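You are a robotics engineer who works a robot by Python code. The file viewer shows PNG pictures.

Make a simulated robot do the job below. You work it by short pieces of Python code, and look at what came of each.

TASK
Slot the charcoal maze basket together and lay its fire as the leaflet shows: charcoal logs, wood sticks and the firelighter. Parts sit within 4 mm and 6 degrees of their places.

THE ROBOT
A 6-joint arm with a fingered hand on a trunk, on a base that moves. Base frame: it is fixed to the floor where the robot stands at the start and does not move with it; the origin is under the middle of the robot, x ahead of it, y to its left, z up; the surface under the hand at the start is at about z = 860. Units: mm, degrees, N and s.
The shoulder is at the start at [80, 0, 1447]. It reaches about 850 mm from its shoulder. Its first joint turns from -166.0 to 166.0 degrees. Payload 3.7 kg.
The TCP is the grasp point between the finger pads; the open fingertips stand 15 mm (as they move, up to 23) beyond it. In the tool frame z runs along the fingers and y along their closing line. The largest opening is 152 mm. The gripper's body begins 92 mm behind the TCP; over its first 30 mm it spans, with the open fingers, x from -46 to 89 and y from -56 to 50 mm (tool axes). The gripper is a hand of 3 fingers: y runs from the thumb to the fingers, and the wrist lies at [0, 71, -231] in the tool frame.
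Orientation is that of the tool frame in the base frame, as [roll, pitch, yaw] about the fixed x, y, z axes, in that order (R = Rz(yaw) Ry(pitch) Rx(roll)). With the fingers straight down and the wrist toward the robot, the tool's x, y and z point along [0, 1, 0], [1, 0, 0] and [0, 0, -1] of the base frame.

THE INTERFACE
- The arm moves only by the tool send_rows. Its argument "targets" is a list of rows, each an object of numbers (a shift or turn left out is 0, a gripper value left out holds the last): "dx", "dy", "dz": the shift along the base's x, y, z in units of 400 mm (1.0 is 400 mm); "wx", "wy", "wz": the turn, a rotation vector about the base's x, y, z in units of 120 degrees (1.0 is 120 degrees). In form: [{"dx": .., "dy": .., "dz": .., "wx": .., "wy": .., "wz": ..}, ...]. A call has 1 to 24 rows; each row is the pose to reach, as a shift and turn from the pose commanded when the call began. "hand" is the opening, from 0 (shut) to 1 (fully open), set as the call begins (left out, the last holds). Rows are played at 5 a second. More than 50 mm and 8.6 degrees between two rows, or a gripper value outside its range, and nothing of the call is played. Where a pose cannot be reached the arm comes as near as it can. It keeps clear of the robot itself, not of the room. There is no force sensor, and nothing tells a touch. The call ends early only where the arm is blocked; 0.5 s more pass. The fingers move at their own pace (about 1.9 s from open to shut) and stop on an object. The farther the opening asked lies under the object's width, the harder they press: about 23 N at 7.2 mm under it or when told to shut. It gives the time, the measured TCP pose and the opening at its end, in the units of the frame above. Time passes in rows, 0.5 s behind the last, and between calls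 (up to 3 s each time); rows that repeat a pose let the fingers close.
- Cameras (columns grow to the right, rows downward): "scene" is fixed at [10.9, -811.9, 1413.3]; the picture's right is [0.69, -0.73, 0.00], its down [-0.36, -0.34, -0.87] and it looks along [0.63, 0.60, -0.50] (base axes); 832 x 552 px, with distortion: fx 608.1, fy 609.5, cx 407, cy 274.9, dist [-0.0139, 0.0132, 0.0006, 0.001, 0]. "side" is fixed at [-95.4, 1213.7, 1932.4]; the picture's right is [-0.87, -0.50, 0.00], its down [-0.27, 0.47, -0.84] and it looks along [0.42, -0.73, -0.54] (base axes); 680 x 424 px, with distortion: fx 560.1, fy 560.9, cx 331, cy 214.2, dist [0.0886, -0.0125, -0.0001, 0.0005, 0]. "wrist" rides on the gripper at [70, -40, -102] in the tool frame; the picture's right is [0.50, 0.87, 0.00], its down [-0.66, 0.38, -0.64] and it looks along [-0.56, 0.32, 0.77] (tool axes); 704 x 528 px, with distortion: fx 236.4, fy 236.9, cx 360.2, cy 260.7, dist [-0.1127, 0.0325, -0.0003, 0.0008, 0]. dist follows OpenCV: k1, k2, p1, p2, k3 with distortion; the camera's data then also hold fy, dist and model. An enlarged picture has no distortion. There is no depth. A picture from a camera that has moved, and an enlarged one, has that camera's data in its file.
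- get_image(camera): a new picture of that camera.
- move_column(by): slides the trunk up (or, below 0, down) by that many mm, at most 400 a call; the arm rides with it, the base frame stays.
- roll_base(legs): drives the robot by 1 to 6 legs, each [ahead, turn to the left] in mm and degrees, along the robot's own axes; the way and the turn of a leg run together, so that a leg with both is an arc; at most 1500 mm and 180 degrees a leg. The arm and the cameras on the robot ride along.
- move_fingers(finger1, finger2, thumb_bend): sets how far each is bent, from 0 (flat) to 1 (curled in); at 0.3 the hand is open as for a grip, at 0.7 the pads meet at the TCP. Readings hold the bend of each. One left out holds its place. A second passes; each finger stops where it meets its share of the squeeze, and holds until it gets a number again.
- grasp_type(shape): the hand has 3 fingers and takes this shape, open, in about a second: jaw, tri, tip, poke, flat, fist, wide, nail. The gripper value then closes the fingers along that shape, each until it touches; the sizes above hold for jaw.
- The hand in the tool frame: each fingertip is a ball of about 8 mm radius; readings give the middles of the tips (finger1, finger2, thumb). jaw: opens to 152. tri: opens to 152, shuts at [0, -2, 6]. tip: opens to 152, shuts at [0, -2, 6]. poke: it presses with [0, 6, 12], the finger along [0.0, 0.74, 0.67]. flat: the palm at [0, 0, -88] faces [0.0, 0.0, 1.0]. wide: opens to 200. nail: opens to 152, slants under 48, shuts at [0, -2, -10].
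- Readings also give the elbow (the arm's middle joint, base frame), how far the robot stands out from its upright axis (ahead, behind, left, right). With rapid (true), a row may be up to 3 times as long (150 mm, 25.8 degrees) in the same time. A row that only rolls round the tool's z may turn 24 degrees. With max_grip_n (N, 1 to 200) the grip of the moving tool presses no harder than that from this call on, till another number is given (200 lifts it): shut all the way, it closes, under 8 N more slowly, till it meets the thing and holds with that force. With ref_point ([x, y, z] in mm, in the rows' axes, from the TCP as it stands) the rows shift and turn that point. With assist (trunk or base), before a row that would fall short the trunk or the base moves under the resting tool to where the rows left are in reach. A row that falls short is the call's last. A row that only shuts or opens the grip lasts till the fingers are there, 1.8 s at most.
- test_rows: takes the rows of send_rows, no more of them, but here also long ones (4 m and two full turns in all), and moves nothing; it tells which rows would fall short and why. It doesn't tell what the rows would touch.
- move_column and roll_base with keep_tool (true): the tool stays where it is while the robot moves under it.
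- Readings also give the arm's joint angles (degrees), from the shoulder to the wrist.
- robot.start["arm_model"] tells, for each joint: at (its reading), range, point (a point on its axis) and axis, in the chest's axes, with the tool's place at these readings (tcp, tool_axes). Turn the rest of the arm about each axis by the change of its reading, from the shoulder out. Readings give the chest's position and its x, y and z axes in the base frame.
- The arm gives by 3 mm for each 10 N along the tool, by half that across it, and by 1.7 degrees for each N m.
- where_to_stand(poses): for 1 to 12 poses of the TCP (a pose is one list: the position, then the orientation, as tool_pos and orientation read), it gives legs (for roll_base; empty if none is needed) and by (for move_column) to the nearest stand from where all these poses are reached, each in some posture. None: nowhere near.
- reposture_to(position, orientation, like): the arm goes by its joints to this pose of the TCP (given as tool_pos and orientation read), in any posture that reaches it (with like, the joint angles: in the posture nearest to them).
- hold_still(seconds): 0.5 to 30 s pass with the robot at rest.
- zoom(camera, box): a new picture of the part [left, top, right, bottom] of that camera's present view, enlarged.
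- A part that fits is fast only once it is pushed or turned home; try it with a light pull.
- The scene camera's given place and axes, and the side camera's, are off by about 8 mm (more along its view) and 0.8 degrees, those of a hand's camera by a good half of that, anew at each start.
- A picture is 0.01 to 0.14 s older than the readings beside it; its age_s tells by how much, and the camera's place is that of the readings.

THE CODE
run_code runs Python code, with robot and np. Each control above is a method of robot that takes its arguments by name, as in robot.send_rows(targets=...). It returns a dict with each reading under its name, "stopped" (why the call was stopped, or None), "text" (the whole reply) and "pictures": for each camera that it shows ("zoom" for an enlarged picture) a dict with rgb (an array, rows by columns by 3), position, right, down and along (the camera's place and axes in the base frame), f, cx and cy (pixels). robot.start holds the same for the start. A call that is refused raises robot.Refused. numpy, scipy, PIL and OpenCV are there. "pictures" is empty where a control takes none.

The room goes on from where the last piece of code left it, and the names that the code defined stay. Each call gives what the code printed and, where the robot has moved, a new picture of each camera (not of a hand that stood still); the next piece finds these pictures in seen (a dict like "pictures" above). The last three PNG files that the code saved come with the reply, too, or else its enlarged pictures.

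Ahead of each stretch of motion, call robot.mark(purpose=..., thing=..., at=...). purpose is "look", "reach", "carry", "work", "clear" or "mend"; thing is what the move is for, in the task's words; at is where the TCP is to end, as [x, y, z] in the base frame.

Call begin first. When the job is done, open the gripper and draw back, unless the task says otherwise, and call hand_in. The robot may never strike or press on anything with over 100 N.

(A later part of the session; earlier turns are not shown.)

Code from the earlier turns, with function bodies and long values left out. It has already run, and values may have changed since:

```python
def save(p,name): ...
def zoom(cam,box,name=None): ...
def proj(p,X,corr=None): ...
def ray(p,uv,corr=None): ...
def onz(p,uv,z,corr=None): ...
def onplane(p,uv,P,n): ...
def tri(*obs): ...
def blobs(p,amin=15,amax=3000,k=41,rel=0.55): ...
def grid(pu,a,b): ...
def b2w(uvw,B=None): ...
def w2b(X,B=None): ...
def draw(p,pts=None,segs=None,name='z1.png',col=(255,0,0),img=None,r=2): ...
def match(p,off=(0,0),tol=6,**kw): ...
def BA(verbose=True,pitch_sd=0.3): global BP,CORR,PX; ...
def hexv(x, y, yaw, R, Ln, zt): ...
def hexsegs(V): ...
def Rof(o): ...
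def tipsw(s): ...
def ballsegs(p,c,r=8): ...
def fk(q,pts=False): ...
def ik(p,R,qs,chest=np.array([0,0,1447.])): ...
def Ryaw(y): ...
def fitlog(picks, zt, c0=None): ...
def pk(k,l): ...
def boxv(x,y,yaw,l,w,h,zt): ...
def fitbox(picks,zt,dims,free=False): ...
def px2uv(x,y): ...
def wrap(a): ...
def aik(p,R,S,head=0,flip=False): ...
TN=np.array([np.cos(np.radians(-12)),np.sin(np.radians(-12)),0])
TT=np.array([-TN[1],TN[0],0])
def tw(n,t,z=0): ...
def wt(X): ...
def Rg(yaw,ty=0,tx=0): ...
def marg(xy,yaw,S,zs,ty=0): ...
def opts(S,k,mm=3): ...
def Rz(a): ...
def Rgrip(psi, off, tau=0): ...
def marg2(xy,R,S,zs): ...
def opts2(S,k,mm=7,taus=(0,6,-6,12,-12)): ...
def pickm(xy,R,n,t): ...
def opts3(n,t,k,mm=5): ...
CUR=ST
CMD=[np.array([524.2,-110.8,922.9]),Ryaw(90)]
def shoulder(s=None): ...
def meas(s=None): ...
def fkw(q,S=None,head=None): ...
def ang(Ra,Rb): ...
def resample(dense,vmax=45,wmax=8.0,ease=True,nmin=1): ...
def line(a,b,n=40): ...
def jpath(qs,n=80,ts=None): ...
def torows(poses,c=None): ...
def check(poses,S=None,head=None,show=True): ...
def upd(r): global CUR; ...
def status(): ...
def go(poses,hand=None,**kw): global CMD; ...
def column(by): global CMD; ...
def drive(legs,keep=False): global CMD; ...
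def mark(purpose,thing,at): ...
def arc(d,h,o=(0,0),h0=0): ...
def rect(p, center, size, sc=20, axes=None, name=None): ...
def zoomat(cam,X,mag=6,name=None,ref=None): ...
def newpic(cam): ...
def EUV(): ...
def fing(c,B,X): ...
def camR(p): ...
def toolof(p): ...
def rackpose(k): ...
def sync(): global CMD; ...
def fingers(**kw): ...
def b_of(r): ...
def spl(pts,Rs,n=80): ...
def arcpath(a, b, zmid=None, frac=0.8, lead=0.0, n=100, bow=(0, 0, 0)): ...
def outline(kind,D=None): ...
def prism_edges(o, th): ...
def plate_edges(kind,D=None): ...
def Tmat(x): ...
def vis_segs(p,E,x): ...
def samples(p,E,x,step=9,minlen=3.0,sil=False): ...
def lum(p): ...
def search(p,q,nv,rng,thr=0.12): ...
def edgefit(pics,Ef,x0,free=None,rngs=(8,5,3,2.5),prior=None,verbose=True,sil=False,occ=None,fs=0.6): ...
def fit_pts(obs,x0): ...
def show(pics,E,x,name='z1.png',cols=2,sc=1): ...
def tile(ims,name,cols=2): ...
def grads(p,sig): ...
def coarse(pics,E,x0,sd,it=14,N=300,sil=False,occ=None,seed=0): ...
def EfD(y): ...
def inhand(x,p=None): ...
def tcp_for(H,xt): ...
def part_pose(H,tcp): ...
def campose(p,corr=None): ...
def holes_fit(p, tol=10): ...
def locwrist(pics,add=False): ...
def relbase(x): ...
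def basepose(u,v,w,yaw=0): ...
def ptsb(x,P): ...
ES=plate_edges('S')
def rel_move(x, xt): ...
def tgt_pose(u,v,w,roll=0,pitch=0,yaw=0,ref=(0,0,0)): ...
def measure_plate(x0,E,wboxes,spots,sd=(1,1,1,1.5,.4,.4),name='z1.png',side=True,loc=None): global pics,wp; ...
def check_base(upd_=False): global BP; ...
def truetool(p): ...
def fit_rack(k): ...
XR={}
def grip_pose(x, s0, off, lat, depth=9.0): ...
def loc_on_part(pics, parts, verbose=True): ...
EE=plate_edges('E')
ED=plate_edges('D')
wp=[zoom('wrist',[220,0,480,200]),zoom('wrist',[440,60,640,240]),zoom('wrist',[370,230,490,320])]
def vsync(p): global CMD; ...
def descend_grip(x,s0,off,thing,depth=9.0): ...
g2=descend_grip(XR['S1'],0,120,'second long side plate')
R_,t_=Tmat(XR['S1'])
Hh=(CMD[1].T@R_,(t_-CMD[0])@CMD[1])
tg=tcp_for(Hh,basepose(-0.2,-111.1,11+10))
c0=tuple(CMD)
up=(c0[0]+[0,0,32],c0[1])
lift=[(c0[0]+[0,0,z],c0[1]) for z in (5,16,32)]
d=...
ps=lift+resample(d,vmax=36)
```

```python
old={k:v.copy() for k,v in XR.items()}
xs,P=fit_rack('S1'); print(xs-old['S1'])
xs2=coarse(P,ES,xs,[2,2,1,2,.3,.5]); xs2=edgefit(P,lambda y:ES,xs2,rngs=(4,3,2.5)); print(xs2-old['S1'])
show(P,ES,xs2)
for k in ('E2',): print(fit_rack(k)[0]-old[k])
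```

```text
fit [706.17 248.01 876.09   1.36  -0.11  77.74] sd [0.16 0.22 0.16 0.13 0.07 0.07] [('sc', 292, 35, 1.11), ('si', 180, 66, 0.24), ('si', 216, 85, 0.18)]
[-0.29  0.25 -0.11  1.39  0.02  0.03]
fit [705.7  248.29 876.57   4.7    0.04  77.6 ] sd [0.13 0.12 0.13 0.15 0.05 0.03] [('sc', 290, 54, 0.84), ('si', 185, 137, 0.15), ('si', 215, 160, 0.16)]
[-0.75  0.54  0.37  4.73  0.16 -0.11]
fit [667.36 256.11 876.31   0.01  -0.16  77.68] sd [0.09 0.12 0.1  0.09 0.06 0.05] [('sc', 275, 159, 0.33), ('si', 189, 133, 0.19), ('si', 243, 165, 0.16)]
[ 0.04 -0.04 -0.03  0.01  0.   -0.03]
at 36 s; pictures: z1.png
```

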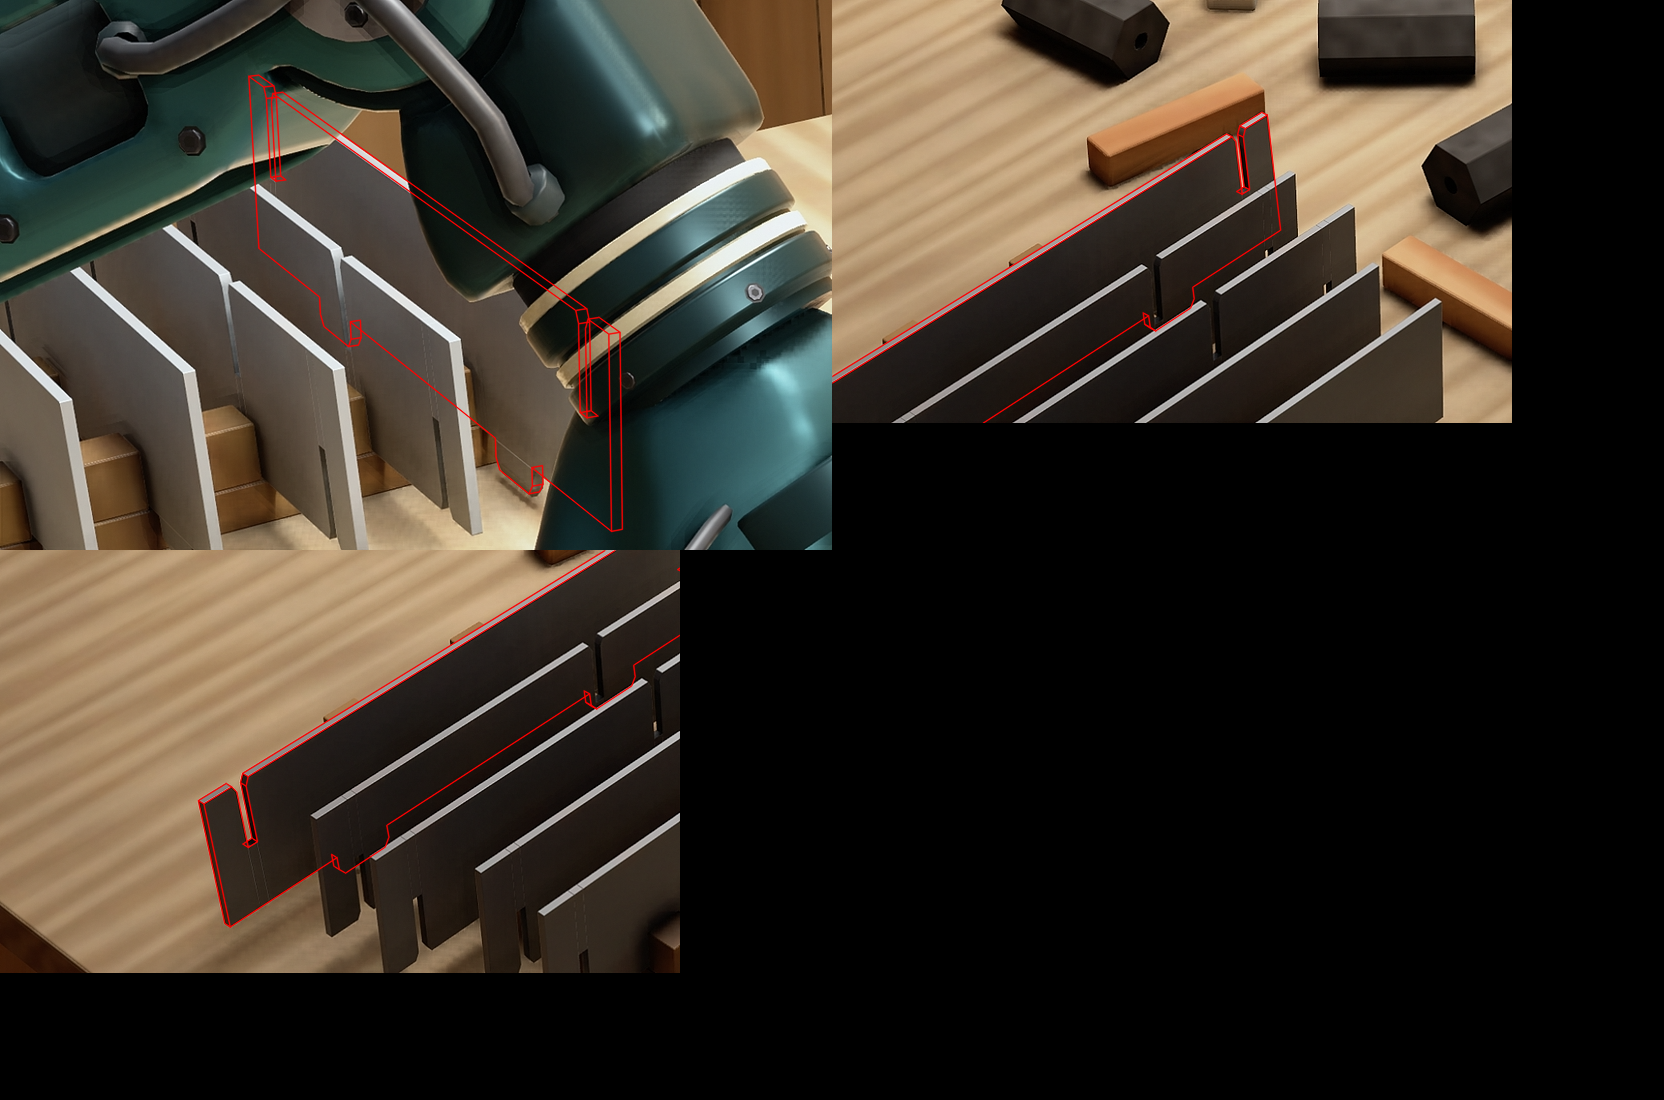

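```python
XR['S1']=xs2
gp=grip_pose(XR['S1'],0,120,1.5,12); hov=(gp[0]+[0,0,42],gp[1])
print('err to CMD',meas()[0]-CMD[0]); sync()
mark('mend','second long side plate',gp[0])
d=spl([CMD[0],CMD[0]+[0,0,25]+60*TT+25*TN,hov[0]+[0,0,12]-300*TT-15*TN,hov[0]+[0,0,10]-60*TT,hov[0]],[CMD[1],CMD[1],hov[1],hov[1],hov[1]])
ps=resample(d,vmax=46); print(len(ps),check(ps,show=False))
go(ps,hand=23/152)
xs,P=fit_rack('S1') if False else (None,None)
P=[zoomat('scene',XR['S1'][:3]+[0,0,40])]+[zoomat('side',XR['S1'][:3]+s*85*TT+[0,0,50]) for s in (-1,1)]
XR['S1']=edgefit(P,lambda y:ES,XR['S1'],rngs=(4,3,2.5))
WR=[[200,0,480,210],[440,60,680,260],[370,230,490,340]]
wp=[zoom('wrist',b) for b in WR]
dc=loc_on_part(wp,[(ES,XR['S1']),(EE,XR['E2']),(EE,XR['E1']),(ED,XR['D2']),(ED,XR['D1'])]); print(dc,truetool(wp[0])[0]-CMD[0]); show(wp+P[:1],ES,XR['S1'])
```

```text
err to CMD [-3.69 -0.95 -0.98]
15 9.194617039168875
t 39.2 stopped None pos [712.5 245.1 988.1] err [ 0.68 -1.88  5.72] rot err [-0.26 -0.19  0.1 ] w 22.3 tips [[17.0, 9.8, 6.4], [-16.7, 9.7, 5.7], [-0.3, -19.8, 5.7]] q [-11.9, 44.3, 0.0, 50.3, -40.1, -101.4, -83.4] chest [158.8, 24.7, 1451.2]
fit [705.8  248.37 876.43   4.74  -0.15  77.69] sd [0.08 0.08 0.06 0.09 0.03 0.02] [('sc', 292, 185, 0.37), ('si', 185, 128, 0.26), ('si', 215, 152, 0.19)]
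fit [ 662.1   186.11 1089.24   -0.09   -0.09    0.  ] sd [0.08 0.11 0.08 0.04 0.03 0.01] [('wr', 440, 347, 0.34), ('wr', 566, 352, 0.48), ('wr', 313, 163, 0.35)]
[ 2.36 -0.21 -0.8  -0.01  0.1   0.08] [1.67 0.4  5.46]
at 39 s; pictures: scene, wrist, side, z1.png
```

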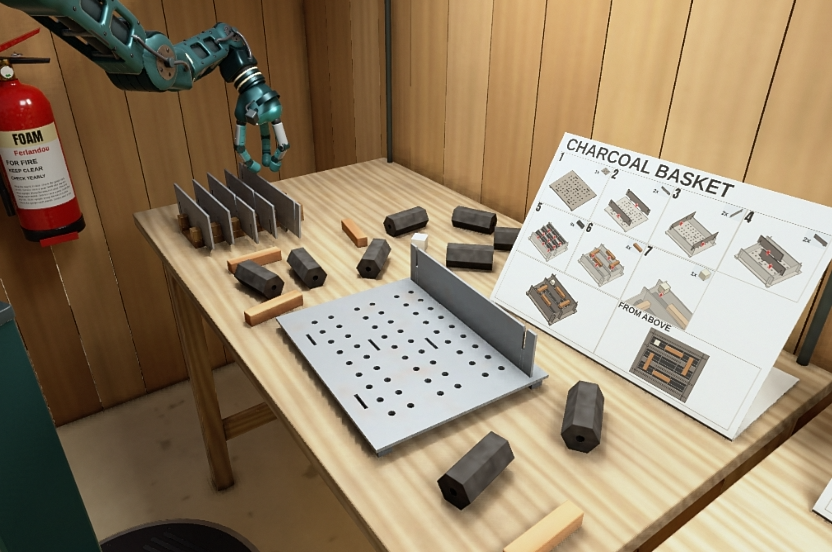

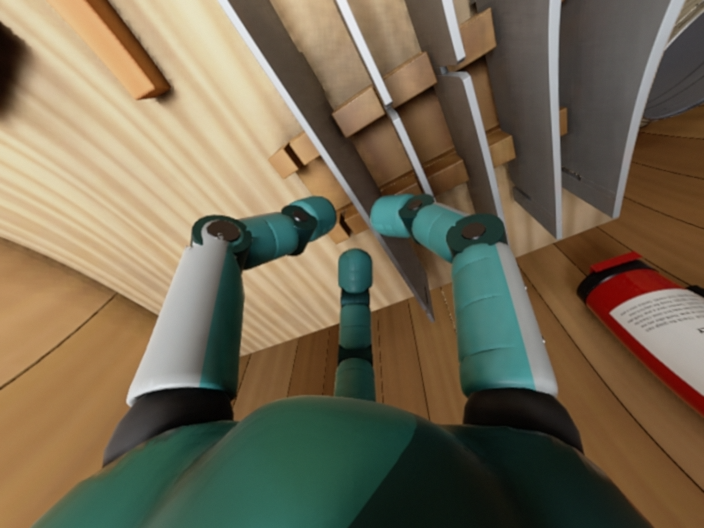

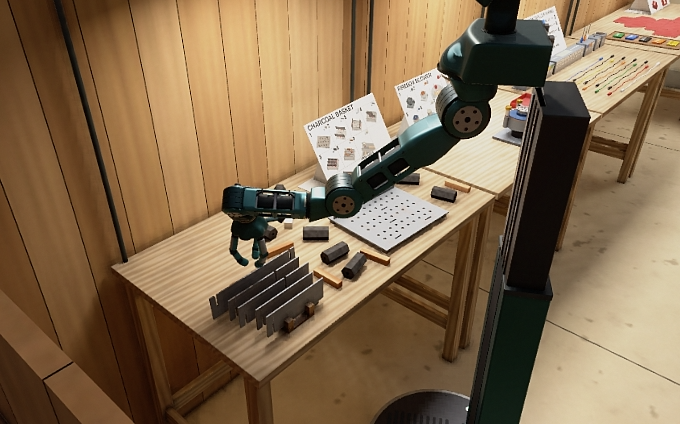

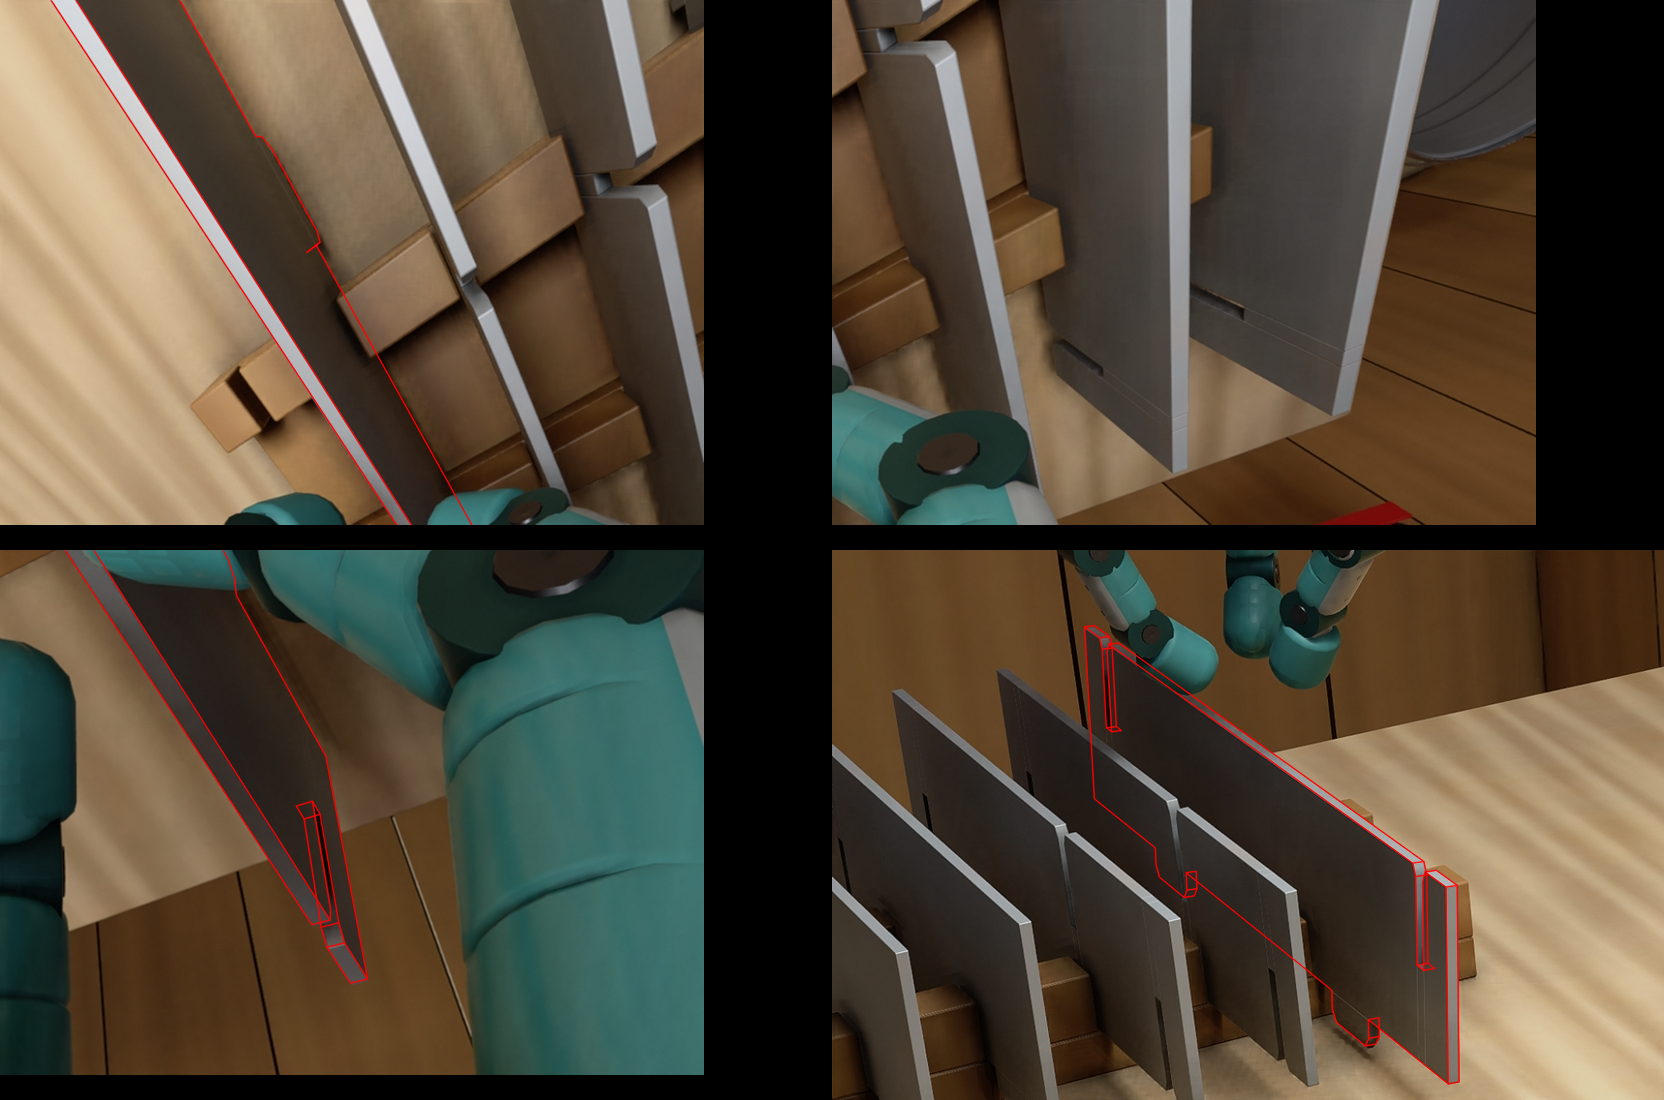

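```python
vsync(wp[0])
g1=grip_pose(XR['S1'],0,120,3.5,13); g2=grip_pose(XR['S1'],0,120,0.0,13); h=CMD[0][2]-g1[0][2]
ps=[(g1[0]+[0,0,z],g1[1]) for z in (h*0.7,16,5)]+[g2]; print(check(ps,show=False)); go(ps)
def rackloc(keys):
    global wp
    wp=[zoom('wrist',b) for b in WR]
    dc=loc_on_part(wp,[({'S':ES,'E':EE,'D':ED}[k[0]],XR[k]) for k in keys],verbose=False); t=truetool(wp[0]); print('dc',dc,'true-CMD',t[0]-CMD[0]); return t
t=rackloc(['S1','E2','E1','D2','D1']); R_,t_=Tmat(XR['S1']); print('TCP in plate frame',(t[0]-t_)@R_)
show(wp,ES,XR['S1'])
```

```text
5.94907517878346
t 40.4 stopped None pos [709.9 245.3 936.1] err [-0.48 -1.92 -3.13] rot err [0.19 0.06 0.01] w 22.2 tips [[15.9, 9.1, 5.6], [-16.7, 9.7, 5.7], [-0.3, -19.8, 5.7]] q [-11.8, 46.5, 0.0, 34.6, -38.6, -90.9, -74.9] chest [158.9, 24.6, 1451.2]
dc [ 0.93  0.64  0.34 -0.08  0.09  0.03] true-CMD [ 0.72 -0.01 -2.9 ]
TCP in plate frame [ 0.15 -0.45 60.14]
at 40 s; pictures: scene, wrist, side, z1.png
```

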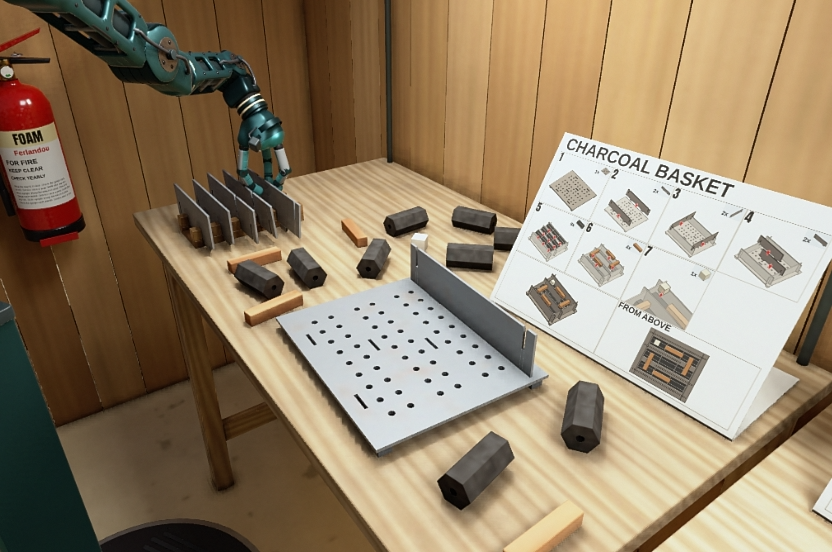

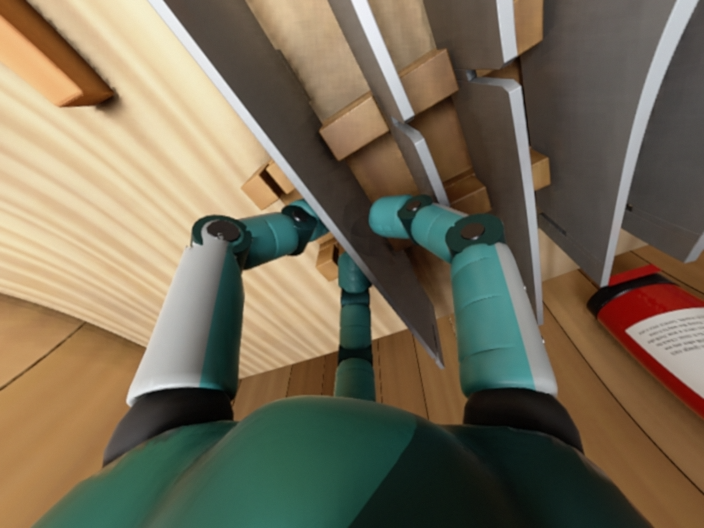

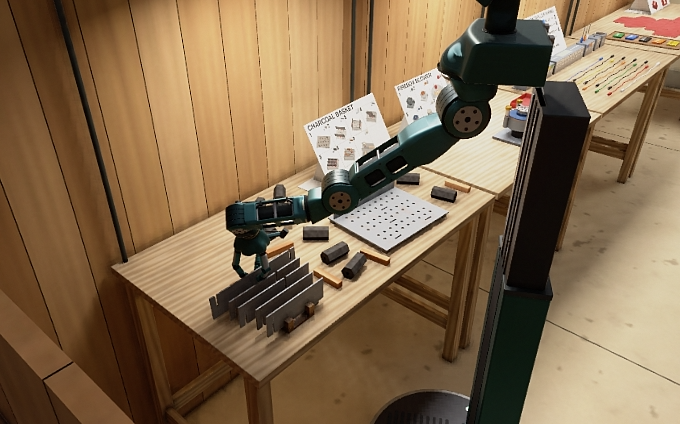

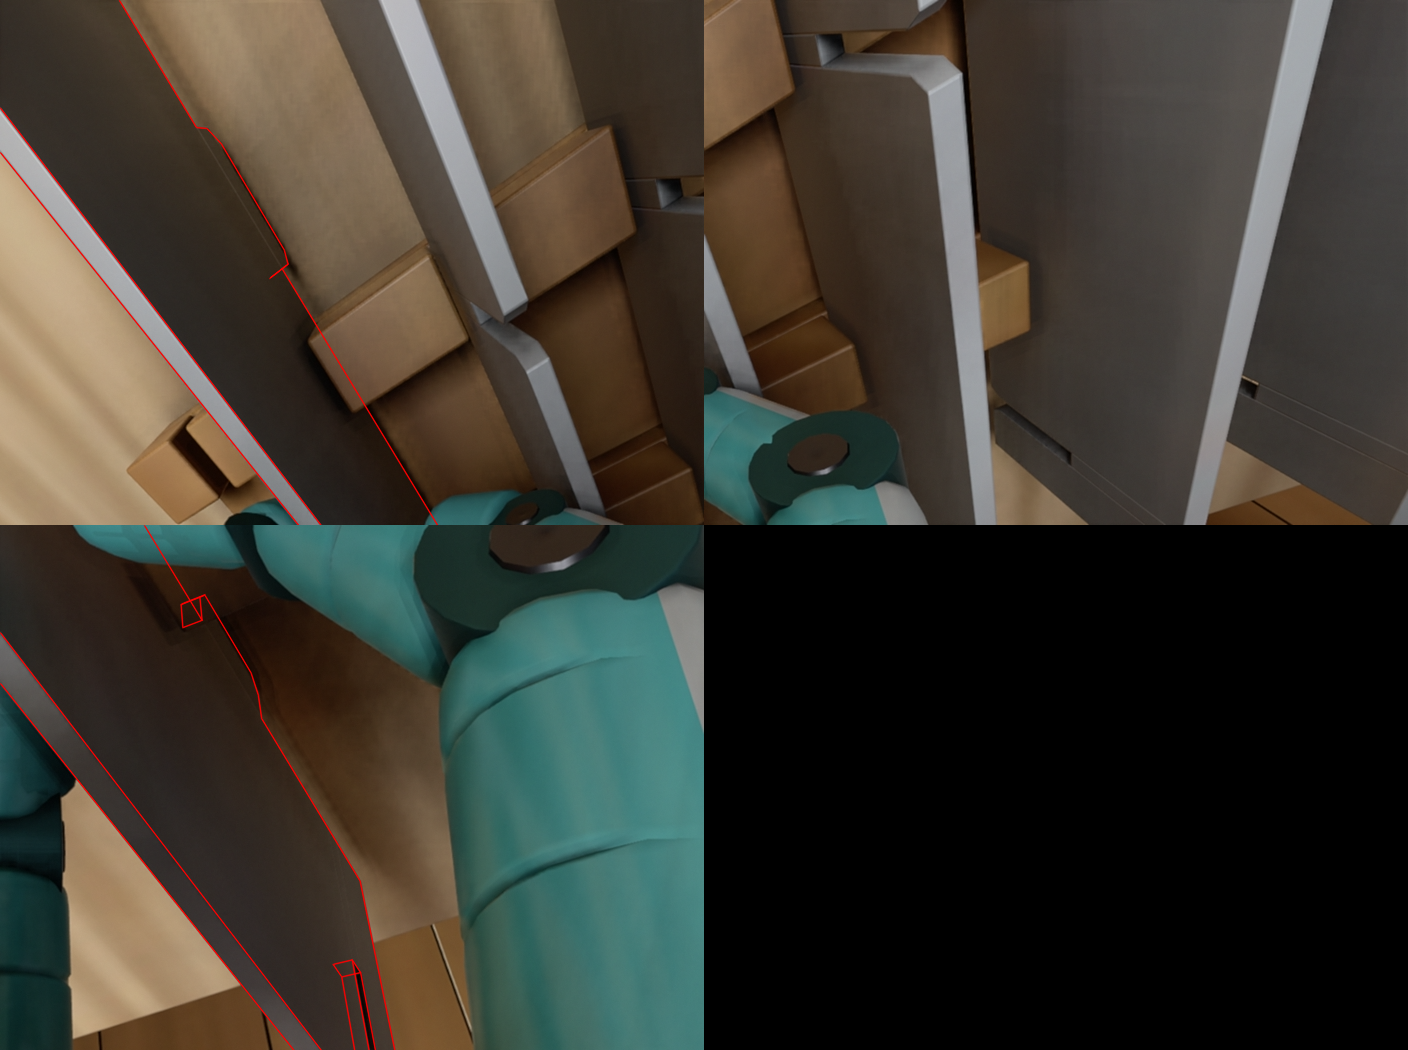

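```python
vsync(wp[0])
fingers(finger1=0.74,finger2=b_of(17),thumb_bend=b_of(17))
a=zoom('wrist',[270,170,450,305])
fingers(finger2=b_of(12),thumb_bend=b_of(12))
b=zoom('wrist',[270,170,450,305])
c0=tuple(CMD); mark('carry','second long side plate',c0[0]+[0,0,16])
go([(c0[0]+[0,0,z],c0[1]) for z in (2,6,11,16)])
c=zoom('wrist',[270,170,450,305]); tile([a['rgb'],b['rgb'],c['rgb'],zoomat('scene',c0[0])['rgb']],'z1.png')
```

```text
t 41.7 stopped None pos [709.4 245.3 935.9] err [-1.7  -1.91 -0.43] rot err [-0.17 -0.04  0.07] w 8.5 tips [[6.9, 4.4, 4.9], [-15.6, 9.2, 7.1], [0.2, -18.5, 6.0]] q [-11.8, 46.4, 0.0, 34.8, -38.7, -90.9, -74.9] chest [158.7, 24.6, 1451.2]
[0.7, 0.64, 0.64] [8.2, 18.1, 18.5]
t 42.6 stopped None pos [709.8 246.4 936.7] err [-1.3  -0.81  0.37] rot err [-0.17 -0.04  0.07] w 3.0 tips [[10.0, 6.3, 6.2], [-7.8, 4.4, 5.6], [-0.4, -9.4, 4.8]] q [-11.8, 46.4, 0.0, 34.8, -38.6, -91.0, -75.0] chest [158.7, 24.8, 1451.2]
[0.68, 0.7, 0.68] [11.8, 9.0, 9.4]
t 43.8 stopped None pos [709.8 246.5 951.5] err [-1.3  -0.71 -0.83] rot err [-0.17 -0.04  0.07] w 3.7 tips [[10.6, 5.6, 6.7], [-7.4, 3.9, 4.6], [-0.6, -9.8, 4.1]] q [-11.9, 44.7, 0.0, 41.6, -38.8, -95.0, -78.1] chest [158.3, 24.7, 1451.2]
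at 44 s; pictures: scene, wrist, side, z1.png
```

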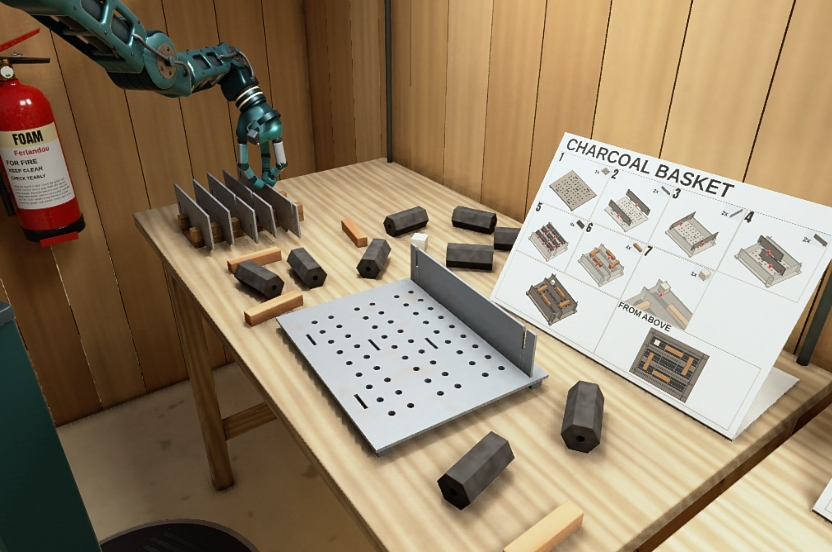

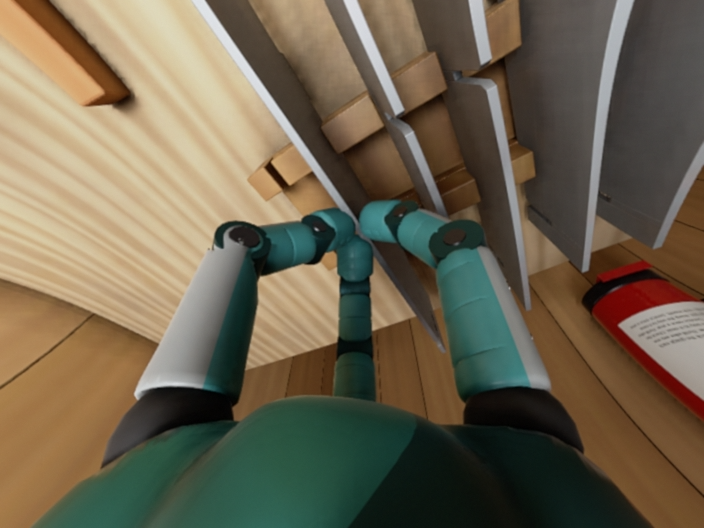

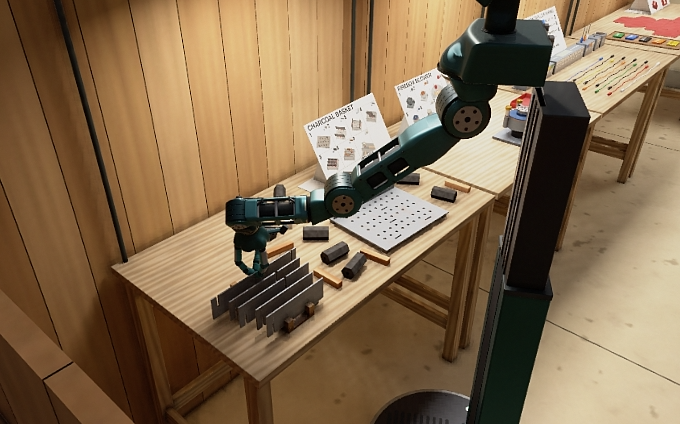

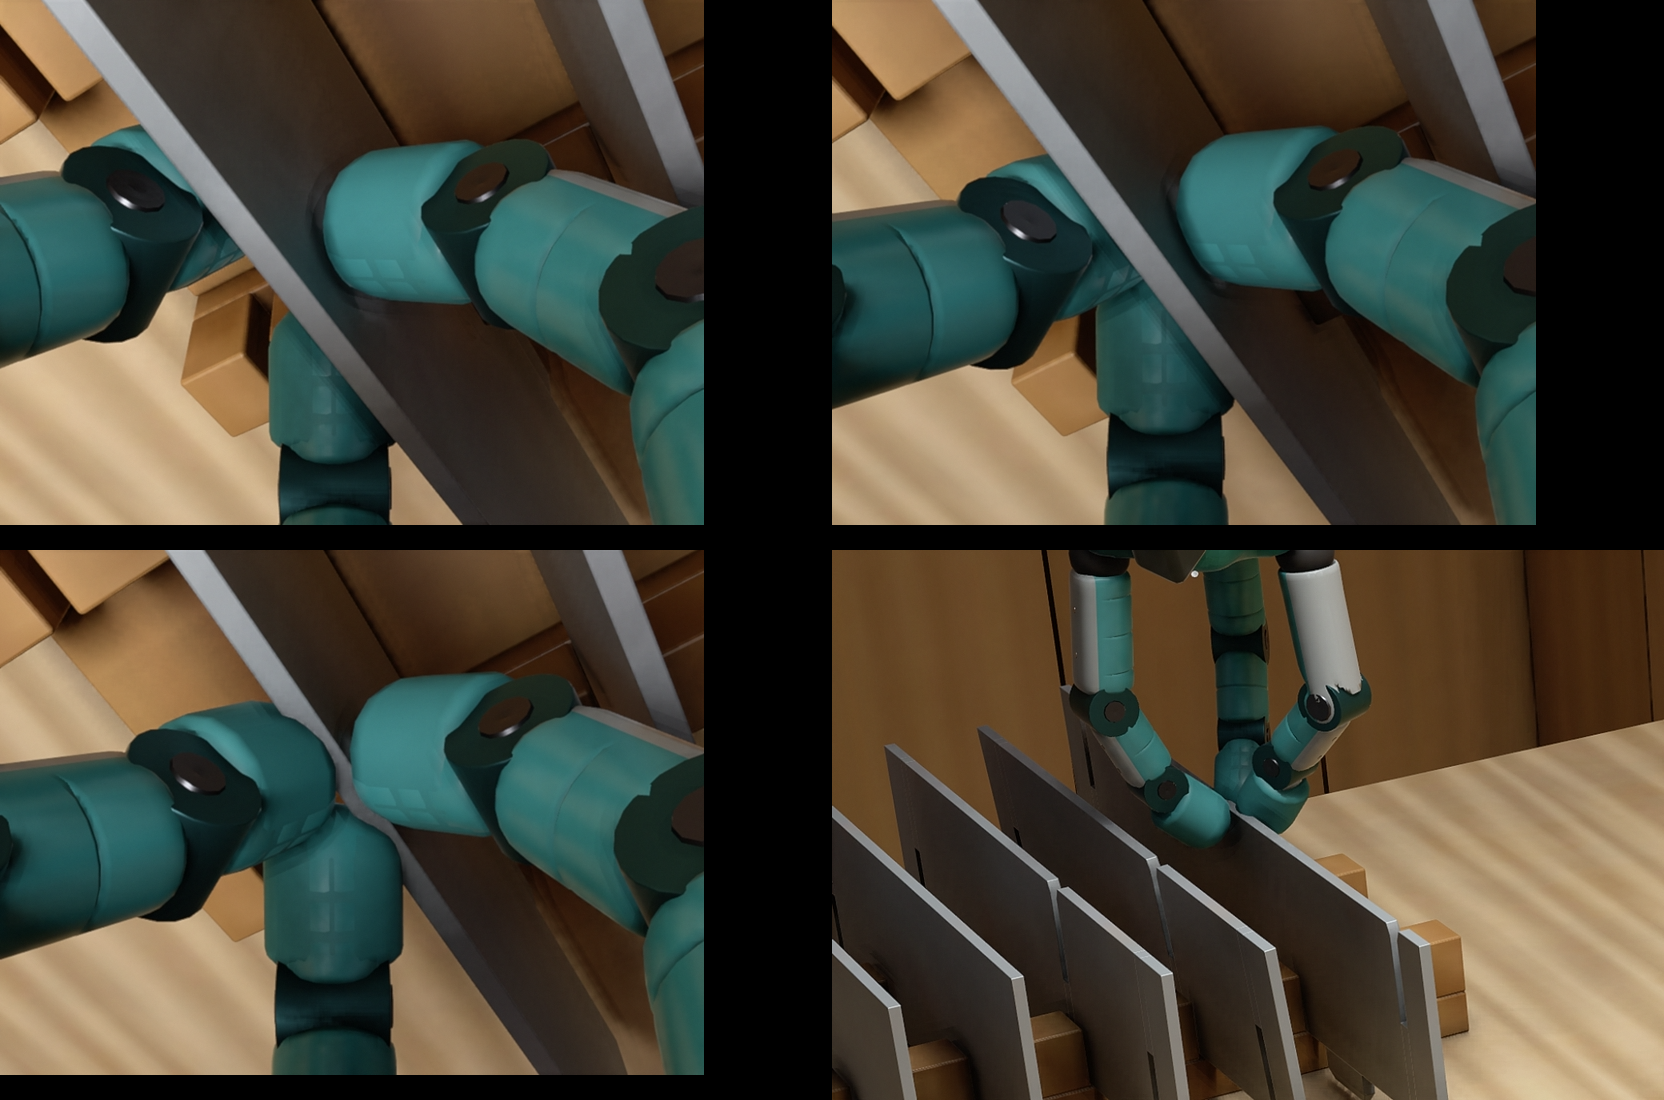

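```python
def refit(k,sd=(1.5,1.5,.5,3,.2,.3)):
    E={'S':ES,'E':EE,'D':ED}[k[0]]; s0=50 if k[0]=='D' else 0; c=XR[k][:3]+s0*TT
    P=[zoomat('scene',c+[0,0,40])]+[zoomat('side',c+s*70*TT+[0,0,50]) for s in (-1,1)]
    x=coarse(P,E,XR[k],sd); XR[k]=edgefit(P,lambda y:E,x,rngs=(4,3,2.5)); return P
P=refit('S1'); t=rackloc(['S1','E2','E1','D2','D1']); vsync(wp[0])
R_,t_=Tmat(XR['S1']); print('TCP in plate frame',(t[0]-t_)@R_)
g2=grip_pose(XR['S1'],0,120,1.0,14); mark('mend','second long side plate',g2[0])
fingers(finger1=b_of(18),finger2=b_of(15.5),thumb_bend=b_of(15.5))
go([((CMD[0]+g2[0])/2+0.8*TN,g2[1]),g2])
t=rackloc(['S1','E2','E1','D2','D1']); print('TCP in plate frame',(t[0]-t_)@R_); vsync(wp[0])
fingers(finger1=0.8)
def gripgap():
    T=np.array(CUR['fingertips']); return T
b=zoom('wrist',[270,170,450,305],'z1.png')
```

```text
fit [706.16 248.31 876.28  -1.29  -0.16  77.71] sd [0.07 0.1  0.07 0.07 0.04 0.03] [('sc', 292, 174, 0.23), ('si', 192, 124, 0.33), ('si', 238, 163, 0.16)]
dc [ 1.5  -1.06 -0.92 -0.17  0.24  0.1 ] true-CMD [-1.32  0.68 -1.61]
TCP in plate frame [ 0.56 -5.29 74.34]
t 45.0 stopped None pos [708.8 245.9 950.7] err [-0.98 -1.99 -0.02] rot err [-0.2  -0.02 -0.03] w 16.3 tips [[18.2, 9.3, 5.3], [-13.8, 7.5, 5.6], [0.2, -15.3, 5.7]] q [-11.9, 44.7, 0.0, 41.6, -38.8, -95.0, -78.1] chest [159.6, 25.3, 1450.6]
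[0.64, 0.66, 0.66] [20.4, 15.7, 15.3]
t 45.9 stopped None pos [707.6 246.1 940. ] err [ 1.72 -2.12  1.74] rot err [-0.44  0.07 -0.01] w 13.7 tips [[15.0, 8.9, 5.6], [-13.8, 7.5, 5.6], [0.2, -15.3, 5.7]] q [-12.3, 45.5, 0.0, 37.4, -39.2, -92.9, -75.8] chest [158.3, 24.2, 1451.5]
dc [ 0.87  1.35 -0.72 -0.07  0.12  0.15] true-CMD [ 1.51 -1.04  2.2 ]
TCP in plate frame [-0.67 -2.88 64.14]
t 46.9 stopped None pos [705.3 245.2 938.2] err [-2.09 -1.98 -2.26] rot err [-0.22 -0.2   0.02] w 7.3 tips [[7.5, 3.8, 2.0], [-13.8, 7.5, 5.6], [0.2, -15.4, 6.5]] q [-12.5, 45.2, 0.0, 37.7, -39.3, -93.0, -75.7] chest [158.2, 24.4, 1451.5]
[0.71, 0.66, 0.67] [8.4, 15.7, 15.4]
at 47 s; pictures: scene, wrist, side, z1.png
```

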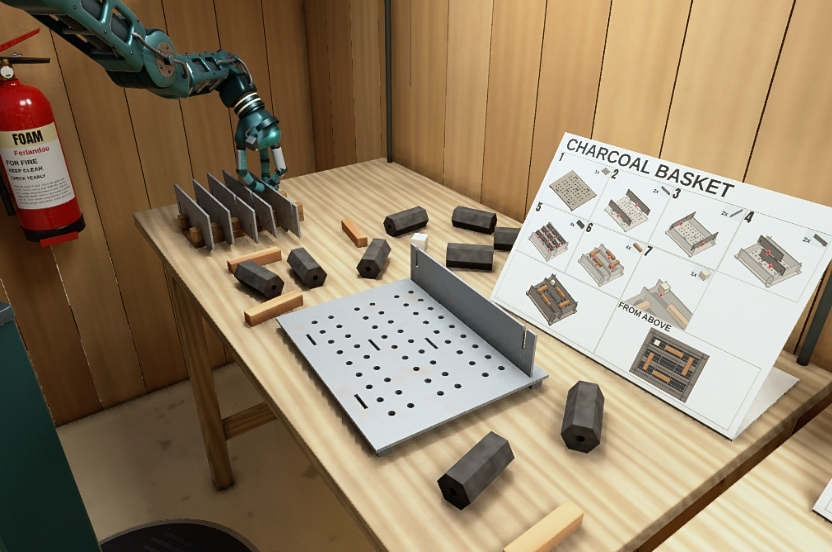

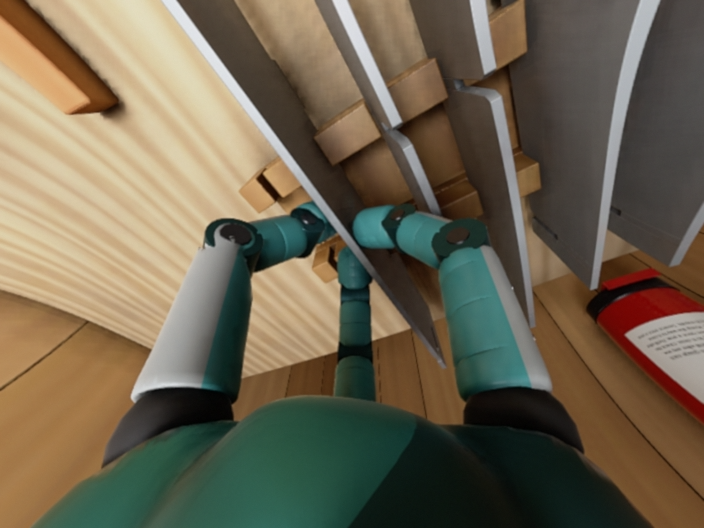

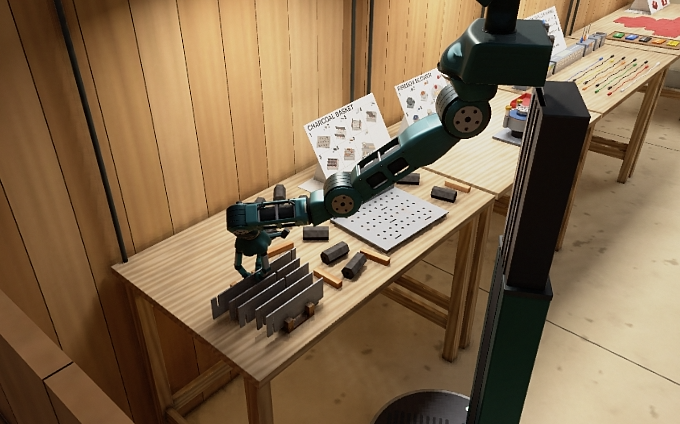

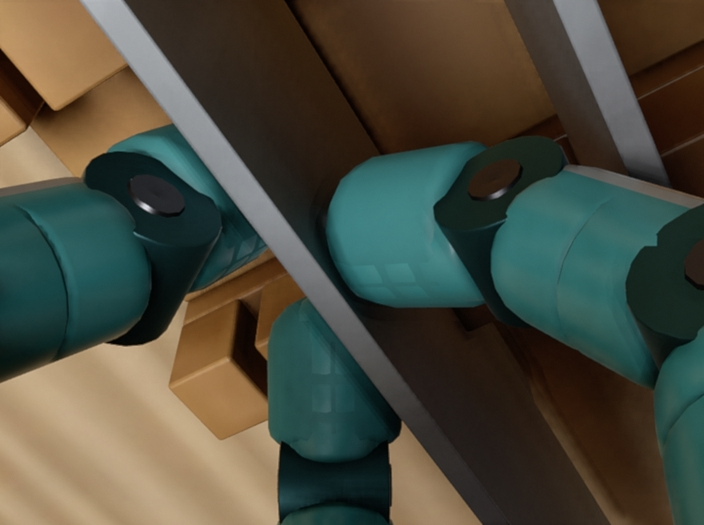

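```python
P=refit('S1'); xa=XR['S1'].copy(); refit('E2'); sync(); c0=tuple(CMD)
mark('carry','second long side plate',c0[0]+[0,0,8])
go([(c0[0]+[0,0,z],c0[1]) for z in (2,5,8)])
XR['S1']=xa+[0,0,4,0,0,0]; P=refit('S1',sd=(1,1,3,2,.5,.3)); print(XR['S1']-xa)
b=zoom('wrist',[270,170,450,305]); tile([b['rgb'],draw(P[0],None,vis_segs(P[0],ES,XR['S1']),name=None)],'z1.png')
```

```text
fit [706.3  248.   876.06  -1.51  -0.05  77.61] sd [0.08 0.11 0.09 0.08 0.04 0.03] [('sc', 290, 161, 0.31), ('si', 192, 137, 0.29), ('si', 239, 172, 0.19)]
fit [668.24 255.88 876.49  -5.2   -0.16  77.73] sd [0.08 0.1  0.09 0.08 0.05 0.03] [('sc', 275, 176, 0.31), ('si', 197, 138, 0.36), ('si', 239, 165, 0.21)]
t 47.8 stopped None pos [705.9 245.7 945.1] err [ 0.6  0.5 -1.1] rot err [ 0.1   0.03 -0.  ] w 7.4 tips [[7.5, 3.8, 2.0], [-14.1, 8.1, 6.4], [0.2, -15.4, 6.5]] q [-12.3, 44.6, 0.0, 40.3, -39.3, -94.5, -77.1] chest [158.5, 25.5, 1451.4]
fit [706.23 248.13 876.23  -0.59  -0.11  77.65] sd [0.07 0.11 0.08 0.07 0.04 0.03] [('sc', 290, 167, 0.3), ('si', 190, 135, 0.2), ('si', 243, 174, 0.15)]
[-0.06  0.13  0.17  0.93 -0.06  0.04]
at 48 s; pictures: scene, wrist, side, z1.png
```

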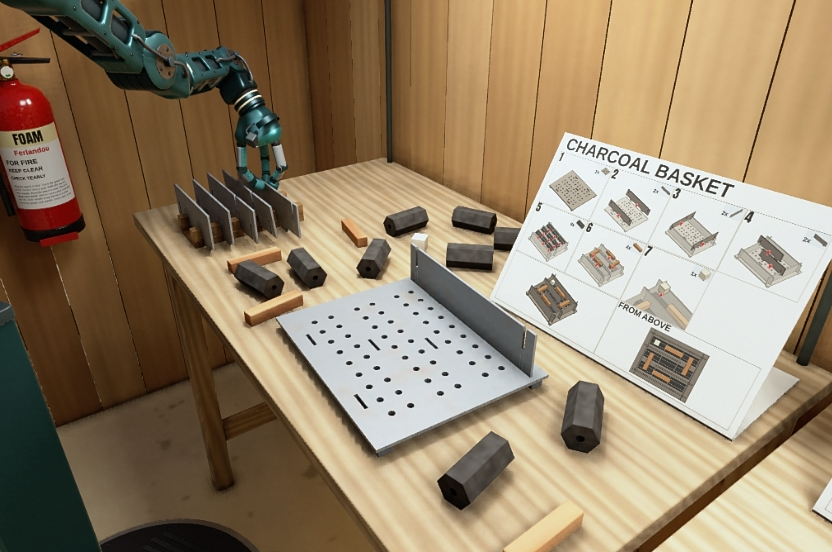

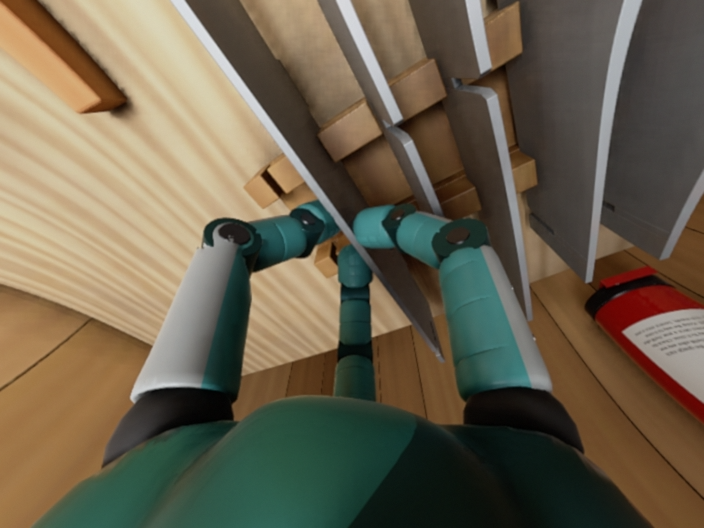

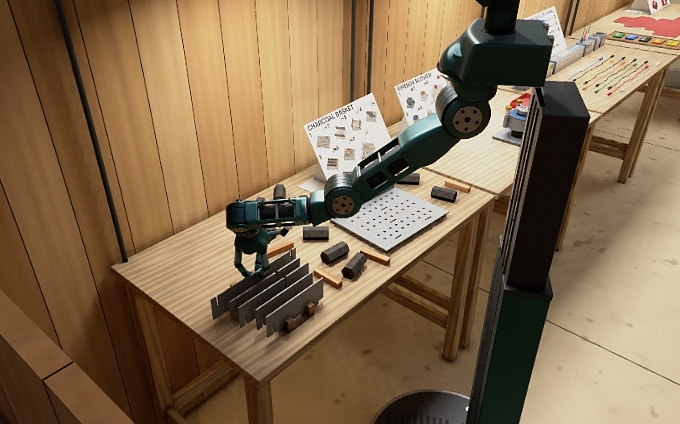

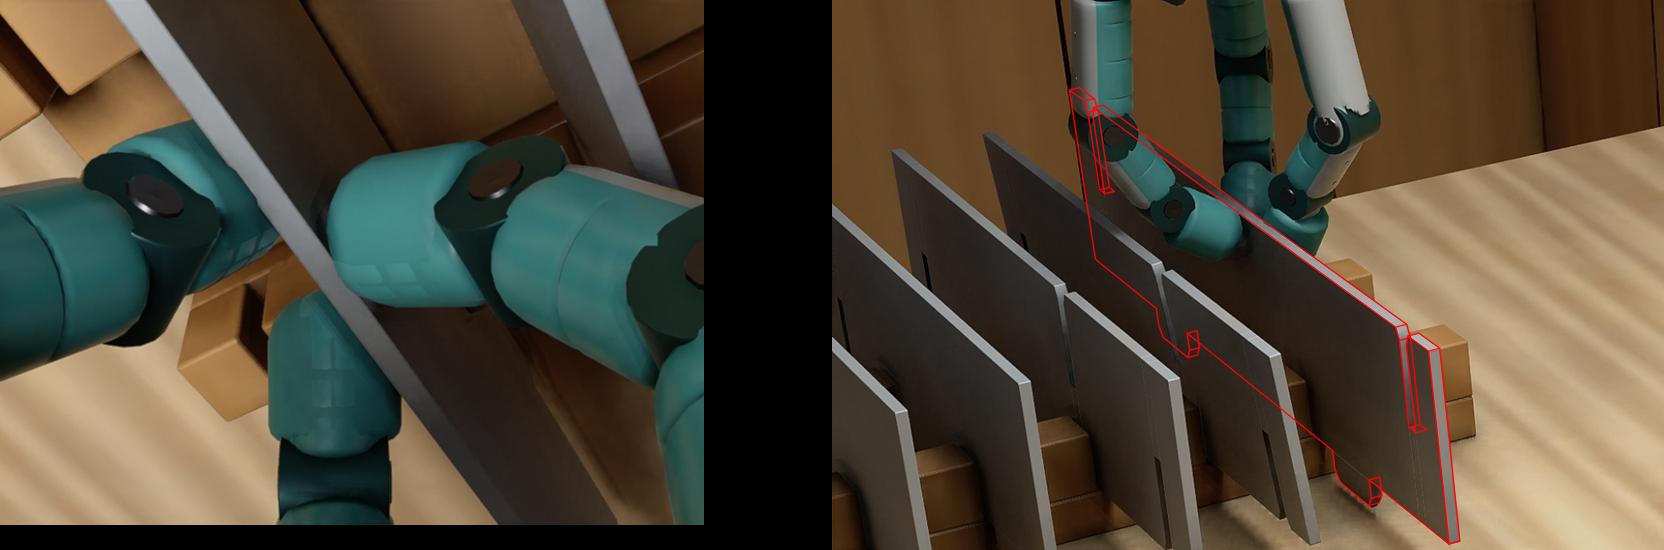

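```python
t=rackloc(['S1','E2','E1','D2','D1']); vsync(wp[0])
g2=grip_pose(XR['S1'],0,120,3.3,13); mark('mend','second long side plate',g2[0])
go([((CMD[0]+g2[0])/2,g2[1]),g2],hand=16/152)
go([tuple(CMD)],hand=0)
P=refit('S1'); xa=XR['S1'].copy(); t=rackloc(['S1','E2','E1','D2','D1']); R_,t_=Tmat(XR['S1']); print('TCP in plate frame',(t[0]-t_)@R_)
c0=tuple(CMD); mark('carry','second long side plate',c0[0]+[0,0,10])
go([(c0[0]+[0,0,z],c0[1]) for z in (2,6,10)])
XR['S1']=xa+[0,0,5,0,0,0]; P=refit('S1',sd=(1,1,3.5,2,.5,.3)); print(XR['S1']-xa)
b=zoom('wrist',[270,170,450,305]); tile([b['rgb'],draw(P[0],None,vis_segs(P[0],ES,XR['S1']),name=None)],'z1.png')
```

```text
dc [ 1.06 -1.07 -0.27 -0.24  0.18  0.13] true-CMD [ 1.33  1.87 -1.72]
t 48.7 stopped None pos [708.6 246.3 941.3] err [-0.26 -1.14  2.08] rot err [-0.13 -0.25  0.15] w 16.2 tips [[9.0, 4.7, 3.0], [-14.9, 8.2, 7.5], [0.4, -18.1, 7.5]] q [-12.2, 45.4, 0.0, 37.8, -39.2, -92.8, -75.9] chest [158.0, 25.5, 1451.5]
t 49.4 stopped None pos [708.5 245.  942.1] err [-0.36 -2.44  2.88] rot err [-0.22 -0.28  0.15] w 4.8 tips [[15.0, 8.0, 5.9], [-8.6, 5.4, 7.3], [0.1, -8.8, 6.5]] q [-12.1, 45.4, 0.0, 37.8, -39.2, -92.7, -75.9] chest [158.4, 25.2, 1451.5]
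fit [706.26 248.14 876.17  -1.58  -0.1   77.65] sd [0.08 0.13 0.09 0.07 0.05 0.04] [('sc', 292, 169, 0.31), ('si', 192, 134, 0.3), ('si', 237, 163, 0.16)]
dc [ 1.26 -0.86 -0.17 -0.14  0.23  0.16] true-CMD [ 0.6  -0.29  1.68]
TCP in plate frame [-0.17 -5.12 64.62]
t 50.6 stopped None pos [710.1 246.2 950.9] err [ 1.24 -1.24  1.68] rot err [-0.26 -0.19  0.15] w 5.4 tips [[10.5, 6.0, 3.5], [-4.6, 2.9, 4.3], [-0.1, -6.2, 5.1]] q [-12.1, 44.6, 0.0, 41.7, -39.3, -95.1, -77.9] chest [159.7, 24.9, 1451.3]
fit [706.07 248.03 882.85  -1.9    0.31  77.69] sd [0.08 0.1  0.08 0.08 0.04 0.02] [('sc', 290, 178, 0.24), ('si', 192, 131, 0.24), ('si', 235, 150, 0.2)]
[-0.2  -0.1   6.68 -0.32  0.41  0.03]
at 51 s; pictures: scene, wrist, side, z1.png
```

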